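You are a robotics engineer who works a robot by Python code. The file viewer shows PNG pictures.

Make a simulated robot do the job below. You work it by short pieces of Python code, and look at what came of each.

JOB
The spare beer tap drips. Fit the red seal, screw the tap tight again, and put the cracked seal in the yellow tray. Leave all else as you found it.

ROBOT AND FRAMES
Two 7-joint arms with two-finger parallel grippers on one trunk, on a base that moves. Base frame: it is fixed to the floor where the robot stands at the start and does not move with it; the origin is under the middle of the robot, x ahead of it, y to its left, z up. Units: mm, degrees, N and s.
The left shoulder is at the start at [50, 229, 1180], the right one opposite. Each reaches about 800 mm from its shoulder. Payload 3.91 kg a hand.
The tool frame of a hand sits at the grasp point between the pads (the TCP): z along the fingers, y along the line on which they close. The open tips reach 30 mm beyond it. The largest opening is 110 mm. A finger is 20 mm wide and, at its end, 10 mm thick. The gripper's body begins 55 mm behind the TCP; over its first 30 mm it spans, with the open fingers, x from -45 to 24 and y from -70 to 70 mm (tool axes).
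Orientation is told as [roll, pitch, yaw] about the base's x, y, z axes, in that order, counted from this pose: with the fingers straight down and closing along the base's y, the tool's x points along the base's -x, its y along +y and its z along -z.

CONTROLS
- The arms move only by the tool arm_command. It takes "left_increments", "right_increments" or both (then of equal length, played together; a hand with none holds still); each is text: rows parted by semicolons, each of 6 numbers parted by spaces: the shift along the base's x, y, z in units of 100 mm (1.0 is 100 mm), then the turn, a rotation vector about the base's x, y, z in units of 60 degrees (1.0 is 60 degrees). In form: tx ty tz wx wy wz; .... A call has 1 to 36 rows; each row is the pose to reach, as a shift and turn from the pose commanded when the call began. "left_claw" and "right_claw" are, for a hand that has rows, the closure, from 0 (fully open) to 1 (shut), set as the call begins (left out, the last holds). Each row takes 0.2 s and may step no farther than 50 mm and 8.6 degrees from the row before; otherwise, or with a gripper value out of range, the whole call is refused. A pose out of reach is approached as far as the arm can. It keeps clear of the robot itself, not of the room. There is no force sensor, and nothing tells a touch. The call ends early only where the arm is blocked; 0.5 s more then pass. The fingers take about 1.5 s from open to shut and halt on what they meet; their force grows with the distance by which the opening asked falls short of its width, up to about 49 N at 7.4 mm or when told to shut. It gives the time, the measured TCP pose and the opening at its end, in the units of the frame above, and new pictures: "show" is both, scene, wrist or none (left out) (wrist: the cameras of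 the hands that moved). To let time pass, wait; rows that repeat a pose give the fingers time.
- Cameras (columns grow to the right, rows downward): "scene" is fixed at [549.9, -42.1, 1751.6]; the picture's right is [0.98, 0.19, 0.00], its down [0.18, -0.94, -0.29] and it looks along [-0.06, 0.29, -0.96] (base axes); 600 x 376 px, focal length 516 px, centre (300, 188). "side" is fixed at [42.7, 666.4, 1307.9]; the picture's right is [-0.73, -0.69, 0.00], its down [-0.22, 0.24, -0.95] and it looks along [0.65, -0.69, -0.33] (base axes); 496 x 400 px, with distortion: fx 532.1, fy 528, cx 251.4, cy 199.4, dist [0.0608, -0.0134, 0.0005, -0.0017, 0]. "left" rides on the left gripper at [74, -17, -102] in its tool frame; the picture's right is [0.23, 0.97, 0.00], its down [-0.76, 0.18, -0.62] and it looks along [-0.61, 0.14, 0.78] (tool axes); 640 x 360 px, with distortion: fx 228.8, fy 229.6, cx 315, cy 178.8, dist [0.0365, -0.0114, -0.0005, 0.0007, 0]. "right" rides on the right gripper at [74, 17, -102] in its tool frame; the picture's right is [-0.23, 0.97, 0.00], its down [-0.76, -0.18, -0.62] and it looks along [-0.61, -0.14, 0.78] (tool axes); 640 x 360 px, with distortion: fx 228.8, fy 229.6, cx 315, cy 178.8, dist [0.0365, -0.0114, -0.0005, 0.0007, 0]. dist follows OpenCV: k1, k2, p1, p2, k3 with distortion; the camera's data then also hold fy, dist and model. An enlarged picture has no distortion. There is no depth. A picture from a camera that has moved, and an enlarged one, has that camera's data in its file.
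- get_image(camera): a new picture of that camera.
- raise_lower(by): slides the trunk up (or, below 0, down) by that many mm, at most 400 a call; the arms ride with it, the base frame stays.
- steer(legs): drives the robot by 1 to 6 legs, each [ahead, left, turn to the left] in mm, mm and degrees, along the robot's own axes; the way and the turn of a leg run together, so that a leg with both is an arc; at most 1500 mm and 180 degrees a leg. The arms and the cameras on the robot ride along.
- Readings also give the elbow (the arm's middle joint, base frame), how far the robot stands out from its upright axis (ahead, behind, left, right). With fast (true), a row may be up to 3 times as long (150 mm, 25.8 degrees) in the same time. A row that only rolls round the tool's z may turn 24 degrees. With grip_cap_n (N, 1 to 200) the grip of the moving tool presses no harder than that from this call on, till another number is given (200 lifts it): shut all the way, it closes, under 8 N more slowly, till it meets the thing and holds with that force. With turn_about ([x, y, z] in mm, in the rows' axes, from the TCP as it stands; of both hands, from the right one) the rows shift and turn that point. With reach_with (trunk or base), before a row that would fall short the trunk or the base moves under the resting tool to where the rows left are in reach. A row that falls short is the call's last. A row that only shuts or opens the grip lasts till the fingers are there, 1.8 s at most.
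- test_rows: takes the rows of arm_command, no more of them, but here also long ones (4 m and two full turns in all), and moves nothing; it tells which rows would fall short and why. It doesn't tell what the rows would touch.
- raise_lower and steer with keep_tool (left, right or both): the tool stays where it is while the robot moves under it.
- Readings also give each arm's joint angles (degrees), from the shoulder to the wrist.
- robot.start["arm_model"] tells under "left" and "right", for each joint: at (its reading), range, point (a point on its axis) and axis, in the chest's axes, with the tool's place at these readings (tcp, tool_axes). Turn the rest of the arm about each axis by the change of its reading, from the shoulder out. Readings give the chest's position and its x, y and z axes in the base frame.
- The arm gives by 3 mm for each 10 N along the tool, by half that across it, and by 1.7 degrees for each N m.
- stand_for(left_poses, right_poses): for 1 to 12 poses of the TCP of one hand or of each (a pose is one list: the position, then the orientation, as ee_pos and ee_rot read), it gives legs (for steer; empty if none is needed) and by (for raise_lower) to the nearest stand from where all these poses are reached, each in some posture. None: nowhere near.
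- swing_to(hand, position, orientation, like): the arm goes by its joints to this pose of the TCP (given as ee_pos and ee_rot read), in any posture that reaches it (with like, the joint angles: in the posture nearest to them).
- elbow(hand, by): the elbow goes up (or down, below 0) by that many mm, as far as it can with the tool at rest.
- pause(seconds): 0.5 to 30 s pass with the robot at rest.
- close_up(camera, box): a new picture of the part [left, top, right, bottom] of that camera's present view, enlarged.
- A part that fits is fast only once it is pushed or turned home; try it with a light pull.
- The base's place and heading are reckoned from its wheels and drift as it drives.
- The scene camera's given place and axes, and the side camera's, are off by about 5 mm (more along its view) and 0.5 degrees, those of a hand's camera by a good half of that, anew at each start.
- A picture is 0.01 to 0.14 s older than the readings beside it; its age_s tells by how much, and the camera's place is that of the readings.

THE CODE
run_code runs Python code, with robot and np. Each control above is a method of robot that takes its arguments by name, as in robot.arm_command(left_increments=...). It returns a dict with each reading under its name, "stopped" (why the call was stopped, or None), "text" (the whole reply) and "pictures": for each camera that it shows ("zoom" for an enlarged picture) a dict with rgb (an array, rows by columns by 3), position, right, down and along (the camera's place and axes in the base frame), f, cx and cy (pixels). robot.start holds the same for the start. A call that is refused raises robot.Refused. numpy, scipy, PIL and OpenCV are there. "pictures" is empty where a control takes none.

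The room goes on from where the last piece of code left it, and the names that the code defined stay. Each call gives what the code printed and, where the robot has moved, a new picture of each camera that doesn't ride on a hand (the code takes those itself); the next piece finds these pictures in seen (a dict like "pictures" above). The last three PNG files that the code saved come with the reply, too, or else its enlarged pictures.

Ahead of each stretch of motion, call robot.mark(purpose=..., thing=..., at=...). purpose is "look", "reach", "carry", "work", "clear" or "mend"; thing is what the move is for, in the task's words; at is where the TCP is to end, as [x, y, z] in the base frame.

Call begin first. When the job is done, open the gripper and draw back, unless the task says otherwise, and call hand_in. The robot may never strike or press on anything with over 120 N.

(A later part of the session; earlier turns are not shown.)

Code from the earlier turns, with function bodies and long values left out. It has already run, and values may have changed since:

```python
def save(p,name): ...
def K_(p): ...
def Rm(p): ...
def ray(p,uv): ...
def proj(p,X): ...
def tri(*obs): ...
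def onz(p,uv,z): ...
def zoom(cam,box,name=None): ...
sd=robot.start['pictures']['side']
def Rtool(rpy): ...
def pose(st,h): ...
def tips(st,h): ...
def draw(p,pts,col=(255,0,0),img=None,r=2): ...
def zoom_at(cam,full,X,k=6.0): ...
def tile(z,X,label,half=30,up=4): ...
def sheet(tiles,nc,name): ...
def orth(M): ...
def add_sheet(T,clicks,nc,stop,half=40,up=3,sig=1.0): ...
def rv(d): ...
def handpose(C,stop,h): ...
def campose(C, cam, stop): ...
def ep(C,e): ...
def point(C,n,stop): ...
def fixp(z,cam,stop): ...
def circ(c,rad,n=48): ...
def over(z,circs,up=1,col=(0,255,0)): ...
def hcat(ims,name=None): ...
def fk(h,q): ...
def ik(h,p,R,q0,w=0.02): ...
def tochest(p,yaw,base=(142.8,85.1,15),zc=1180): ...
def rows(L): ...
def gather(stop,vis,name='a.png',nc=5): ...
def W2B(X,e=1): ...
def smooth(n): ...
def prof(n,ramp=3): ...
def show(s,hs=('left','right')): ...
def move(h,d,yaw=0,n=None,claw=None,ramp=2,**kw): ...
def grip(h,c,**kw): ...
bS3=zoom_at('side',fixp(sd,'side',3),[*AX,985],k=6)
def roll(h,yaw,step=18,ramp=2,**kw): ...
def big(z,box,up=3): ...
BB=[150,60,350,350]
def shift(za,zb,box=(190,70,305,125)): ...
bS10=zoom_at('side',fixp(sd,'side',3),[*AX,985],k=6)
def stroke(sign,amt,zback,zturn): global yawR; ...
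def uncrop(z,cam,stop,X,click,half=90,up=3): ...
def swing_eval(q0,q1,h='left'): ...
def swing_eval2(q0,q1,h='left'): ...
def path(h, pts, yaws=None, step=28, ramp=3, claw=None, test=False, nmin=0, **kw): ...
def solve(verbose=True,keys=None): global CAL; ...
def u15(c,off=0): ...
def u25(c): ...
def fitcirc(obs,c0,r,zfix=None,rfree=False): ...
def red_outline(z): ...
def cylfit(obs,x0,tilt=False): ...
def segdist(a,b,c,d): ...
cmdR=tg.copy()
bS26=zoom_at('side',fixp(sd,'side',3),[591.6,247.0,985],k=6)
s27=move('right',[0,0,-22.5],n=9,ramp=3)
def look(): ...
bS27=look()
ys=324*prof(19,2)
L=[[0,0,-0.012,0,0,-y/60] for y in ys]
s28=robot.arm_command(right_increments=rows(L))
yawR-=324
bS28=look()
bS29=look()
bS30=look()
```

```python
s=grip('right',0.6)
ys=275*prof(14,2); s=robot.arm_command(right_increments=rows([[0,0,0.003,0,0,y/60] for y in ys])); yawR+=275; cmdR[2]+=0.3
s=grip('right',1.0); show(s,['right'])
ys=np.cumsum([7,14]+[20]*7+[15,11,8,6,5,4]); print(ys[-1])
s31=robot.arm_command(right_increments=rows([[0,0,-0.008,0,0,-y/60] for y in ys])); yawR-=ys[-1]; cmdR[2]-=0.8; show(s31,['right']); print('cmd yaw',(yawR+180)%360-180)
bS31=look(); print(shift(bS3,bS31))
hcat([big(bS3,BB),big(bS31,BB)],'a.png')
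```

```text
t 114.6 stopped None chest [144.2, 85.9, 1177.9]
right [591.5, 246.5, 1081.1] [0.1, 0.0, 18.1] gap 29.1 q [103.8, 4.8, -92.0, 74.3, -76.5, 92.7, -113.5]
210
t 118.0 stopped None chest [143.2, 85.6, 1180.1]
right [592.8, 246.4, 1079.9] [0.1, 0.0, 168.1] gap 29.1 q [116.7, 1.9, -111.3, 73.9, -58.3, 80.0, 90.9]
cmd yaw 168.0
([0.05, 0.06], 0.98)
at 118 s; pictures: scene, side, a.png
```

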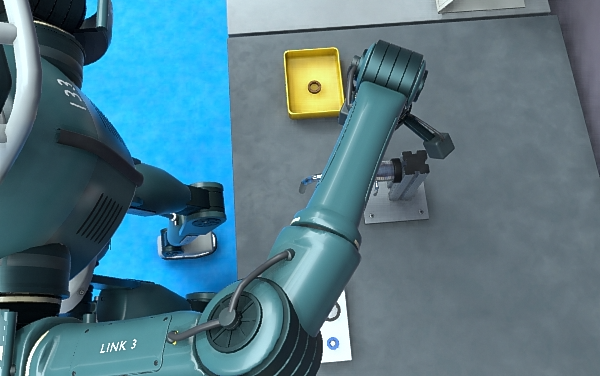

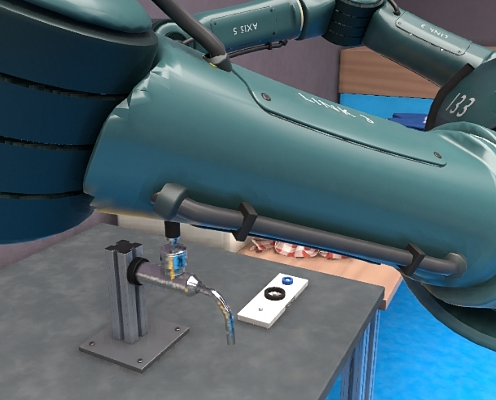

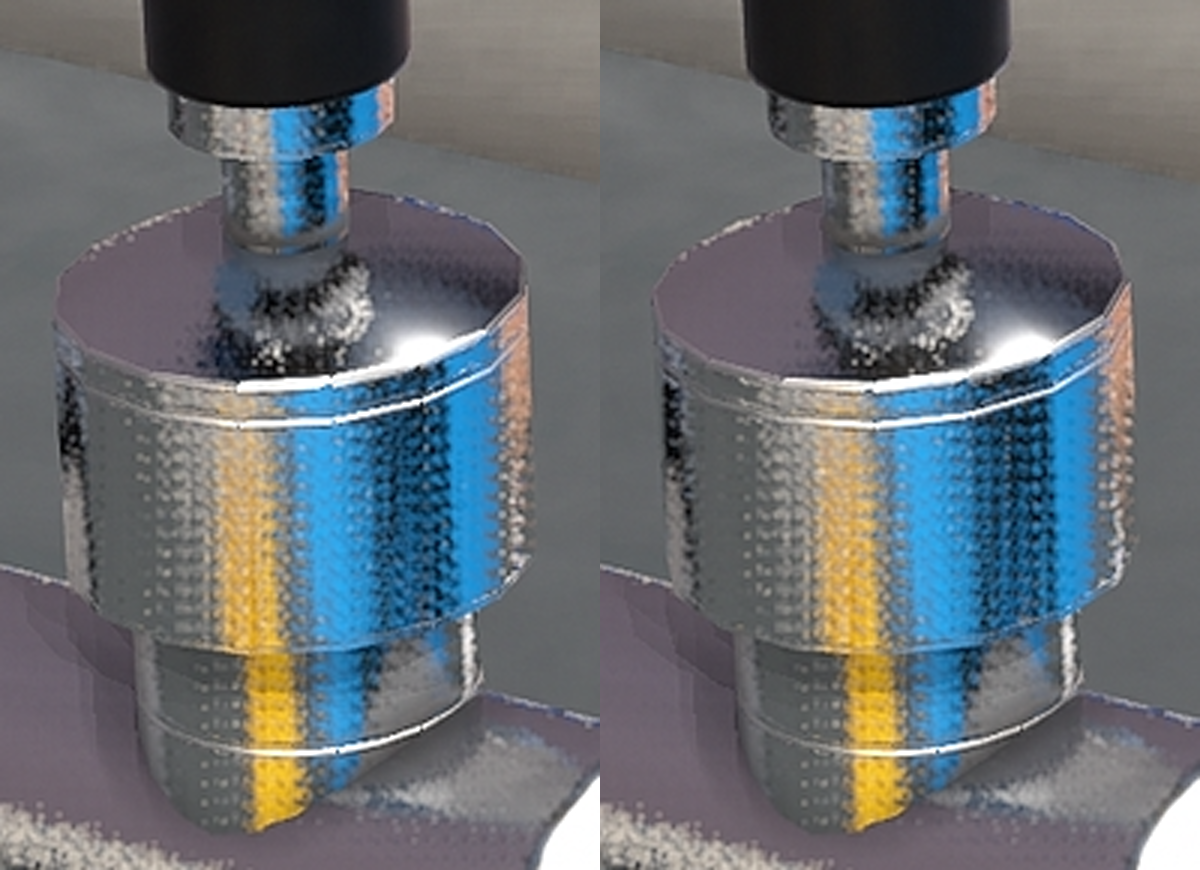

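```python
s32=robot.arm_command(right_increments=rows([[0,0,0,0,0,-y/60] for y in (4,8,12,15)])); yawR-=15; show(s32,['right']); print('cmd yaw',(yawR+180)%360-180)
bS32=look(); print(shift(bS3,bS32))
hcat([big(bS31,BB),big(bS32,BB)],'a.png')
```

```text
t 119.2 stopped None chest [143.4, 85.7, 1180.1]
right [592.3, 246.4, 1079.9] [0.0, 0.0, 153.8] gap 29.2 q [117.9, 1.5, -113.0, 74.2, -56.5, 78.8, 104.7]
cmd yaw 153.0
([-0.02, 0.09], 0.98)
at 119 s; pictures: scene, side, a.png
```

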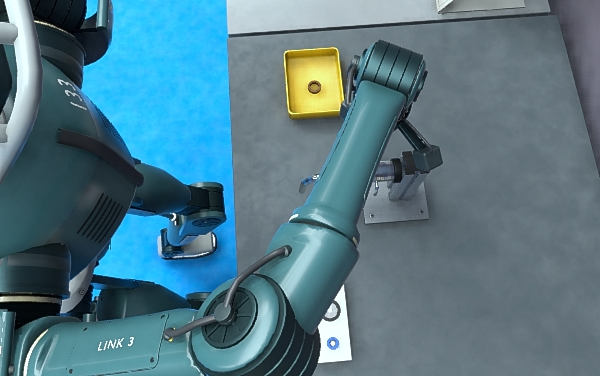

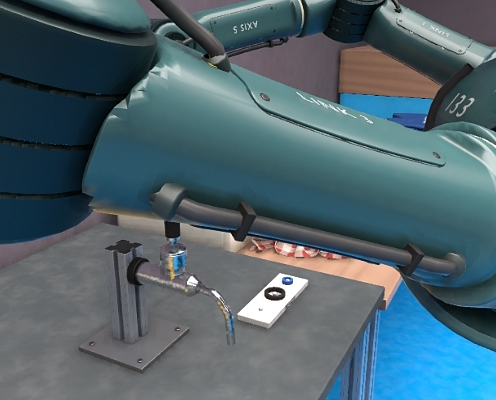

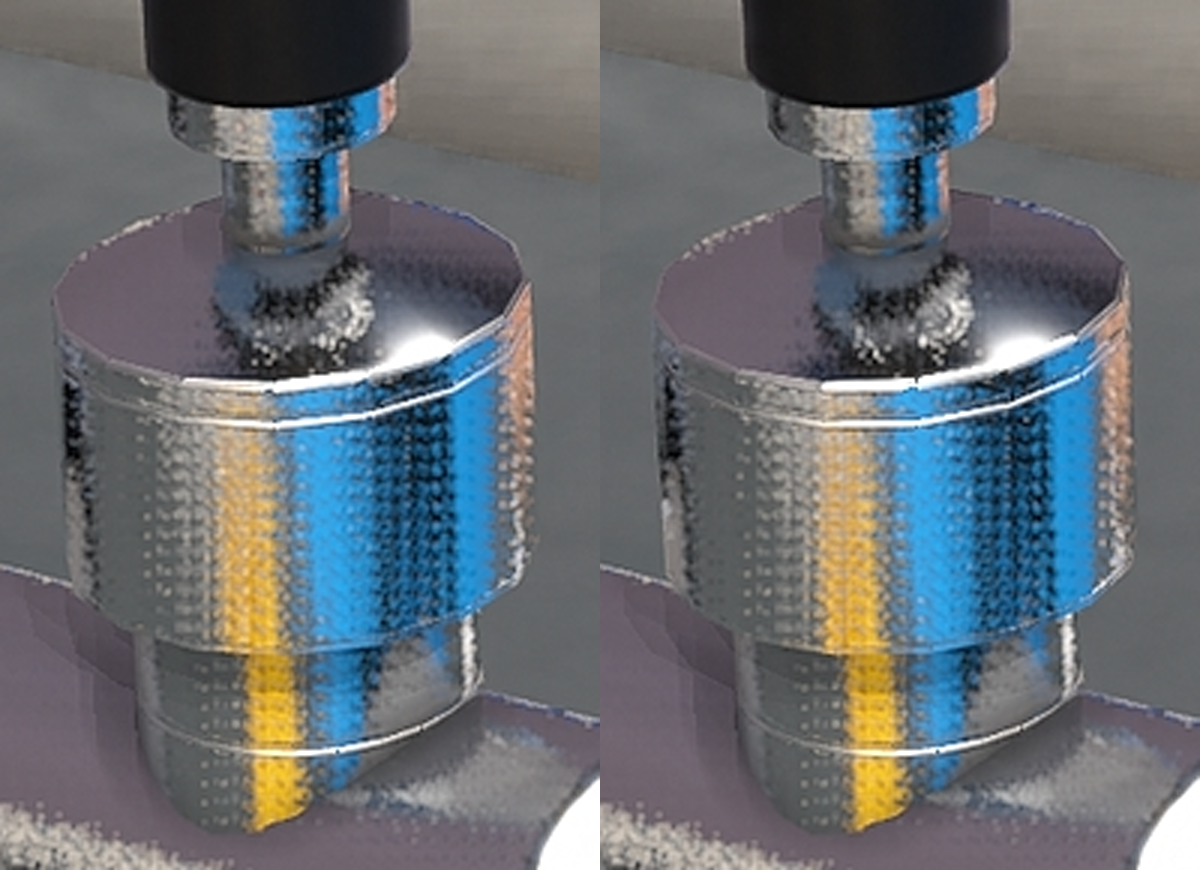

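```python
s33=robot.arm_command(right_increments=rows([[0,0,0,0,0,-y/60] for y in (3,6,9,12)])); yawR-=12; show(s33,['right']); print('cmd yaw',(yawR+180)%360-180)
bS33=look(); print(shift(bS3,bS33))
hcat([big(bS32,BB),big(bS33,BB)],'a.png')
```

```text
t 120.2 stopped None chest [143.2, 86.0, 1180.1]
right [591.9, 246.7, 1080.6] [0.1, 0.3, 142.4] gap 28.8 q [118.9, 0.9, -114.5, 74.3, -55.1, 77.9, 115.7]
cmd yaw 141.0
([0.06, 0.07], 0.98)
at 120 s; pictures: scene, side, a.png
```

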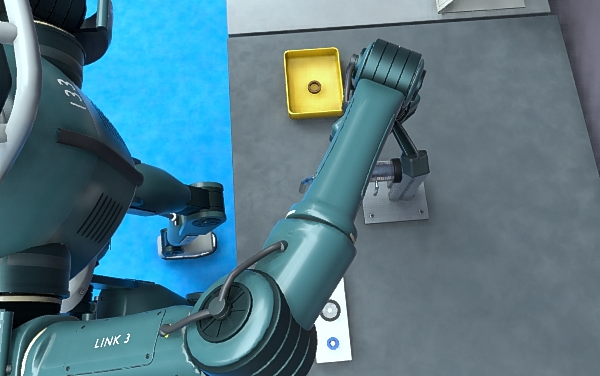

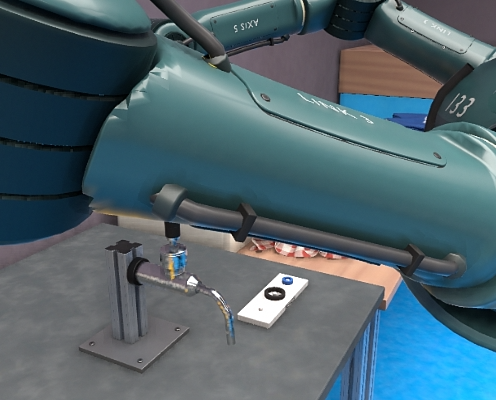

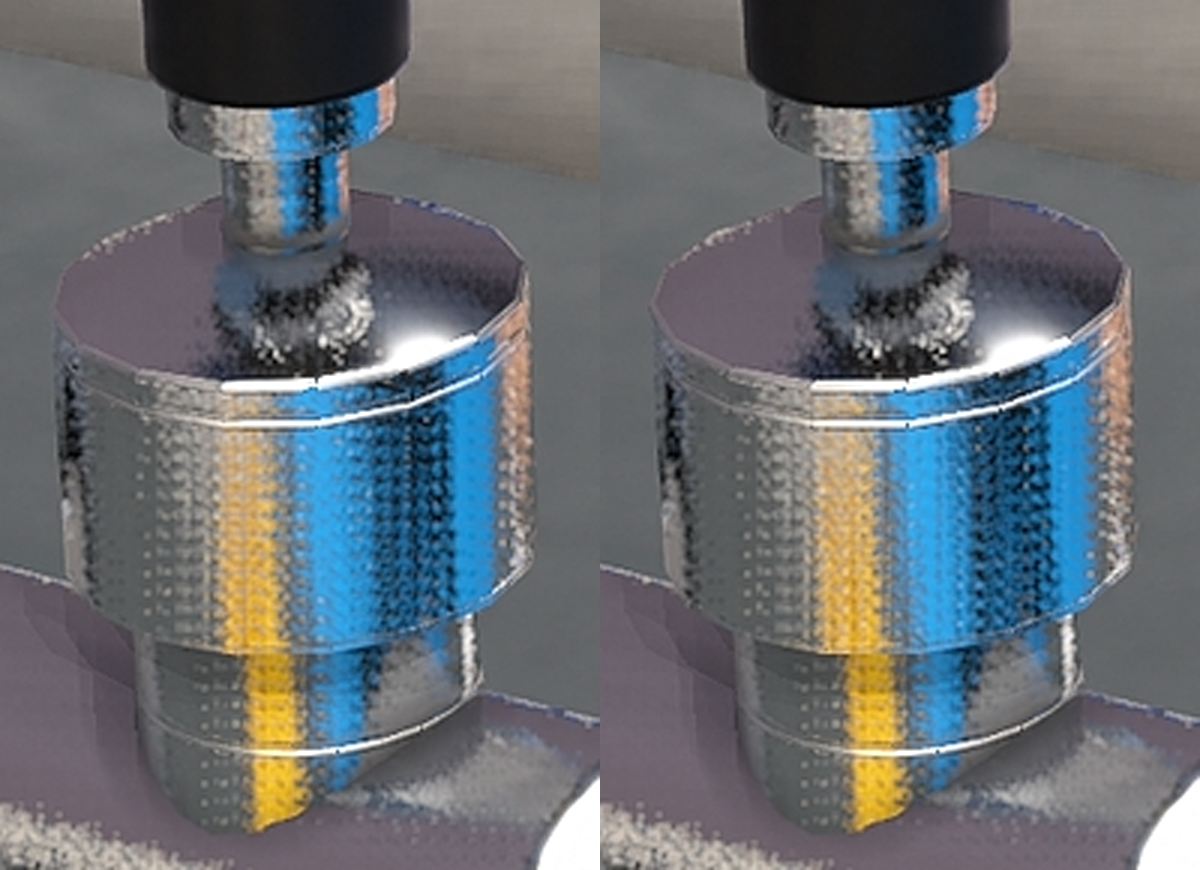

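```python
tg=np.array([535,110,1175.])
robot.mark(purpose='clear',thing='beer tap handle',at=list(tg))
s=grip('right',0.55); show(s,['right'])
P=[np.array([0,0,88.]),tg-cmdR]
s34=path('right',P,yaws=40,step=26,claw=0.0); cmdR=tg.copy(); yawR+=40; show(s34)
bS34=look(); print(shift(bS3,bS34))
hcat([big(bS3,BB),big(bS34,BB)],'a.png')
fullL=robot.get_image(camera='left')['pictures']['left']; save(fullL,'b.png')
hcat([zoom('scene',[270,35,440,230])['rgb'].astype(np.uint8),zoom('side',[60,215,330,380])['rgb'].astype(np.uint8)],'c.png')
```

```text
t 121.0 stopped None chest [143.0, 85.5, 1180.1]
right [590.9, 245.5, 1081.3] [0.0, 0.1, 140.8] gap 49.3 q [119.1, 1.0, -114.7, 74.3, -54.8, 77.9, 117.0]
t 123.8 stopped None chest [143.0, 84.6, 1179.1]
left [479.8, 460.4, 1159.5] [0.1, 0.1, 14.9] gap 42.1 q [126.3, 55.9, -105.0, 102.8, 112.9, -100.8, 46.4]
right [535.3, 108.2, 1175.1] [0.2, 0.2, -179.1] gap 110.1 q [130.8, 27.7, -103.9, 103.0, -54.1, 89.0, 84.5]
([0.06, 0.11], 0.98)
at 124 s; pictures: scene, side, a.png, b.png, c.png
```

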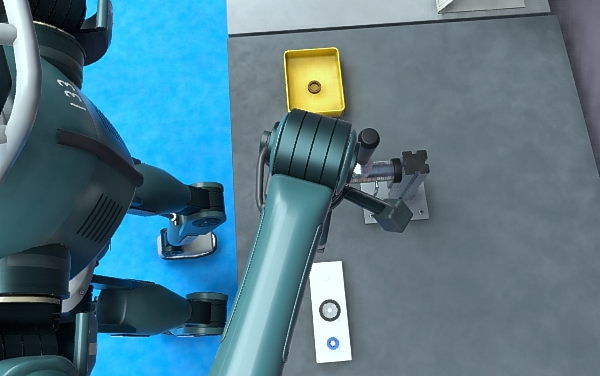

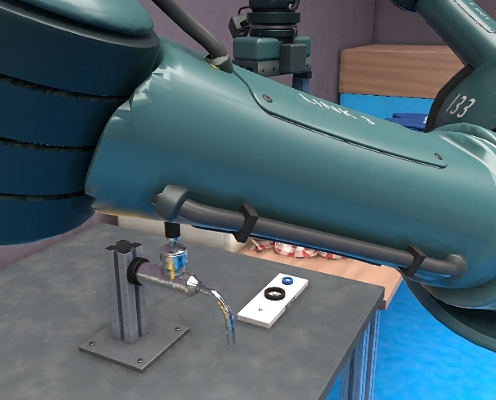

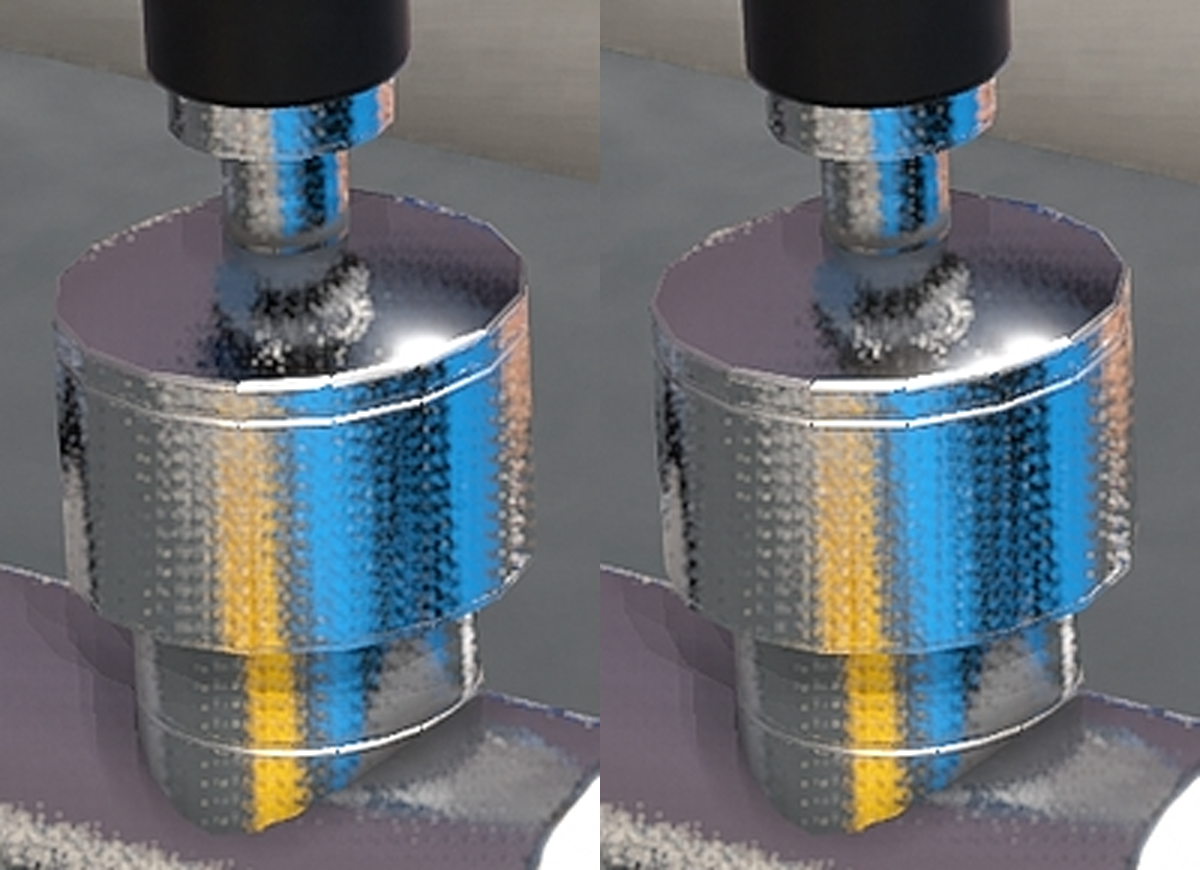

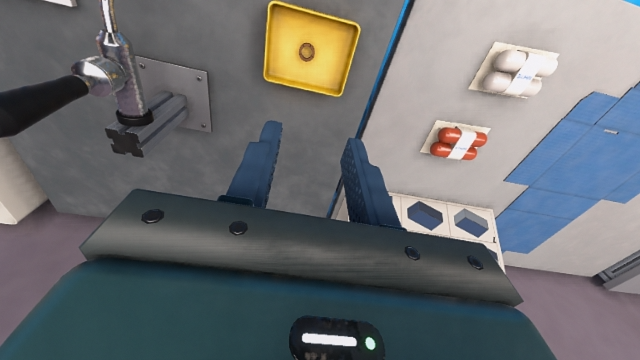

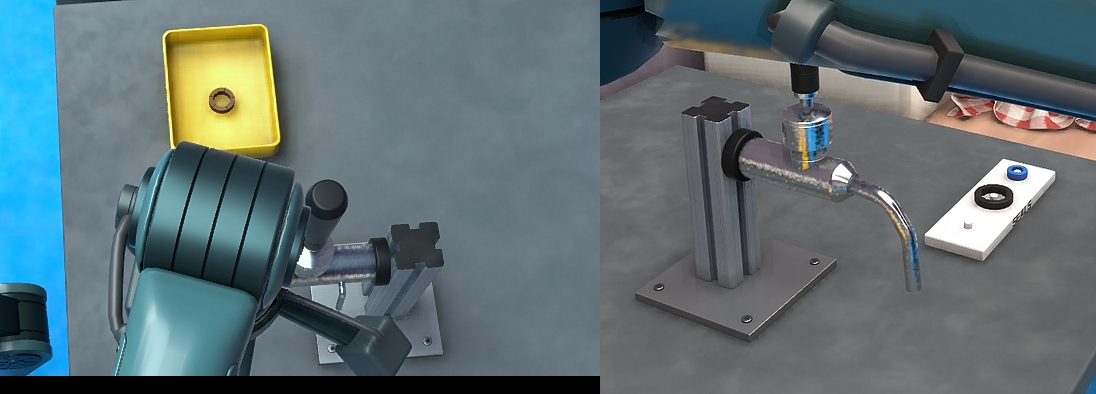

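Request:
hand_in()

```text
Handed in.
```

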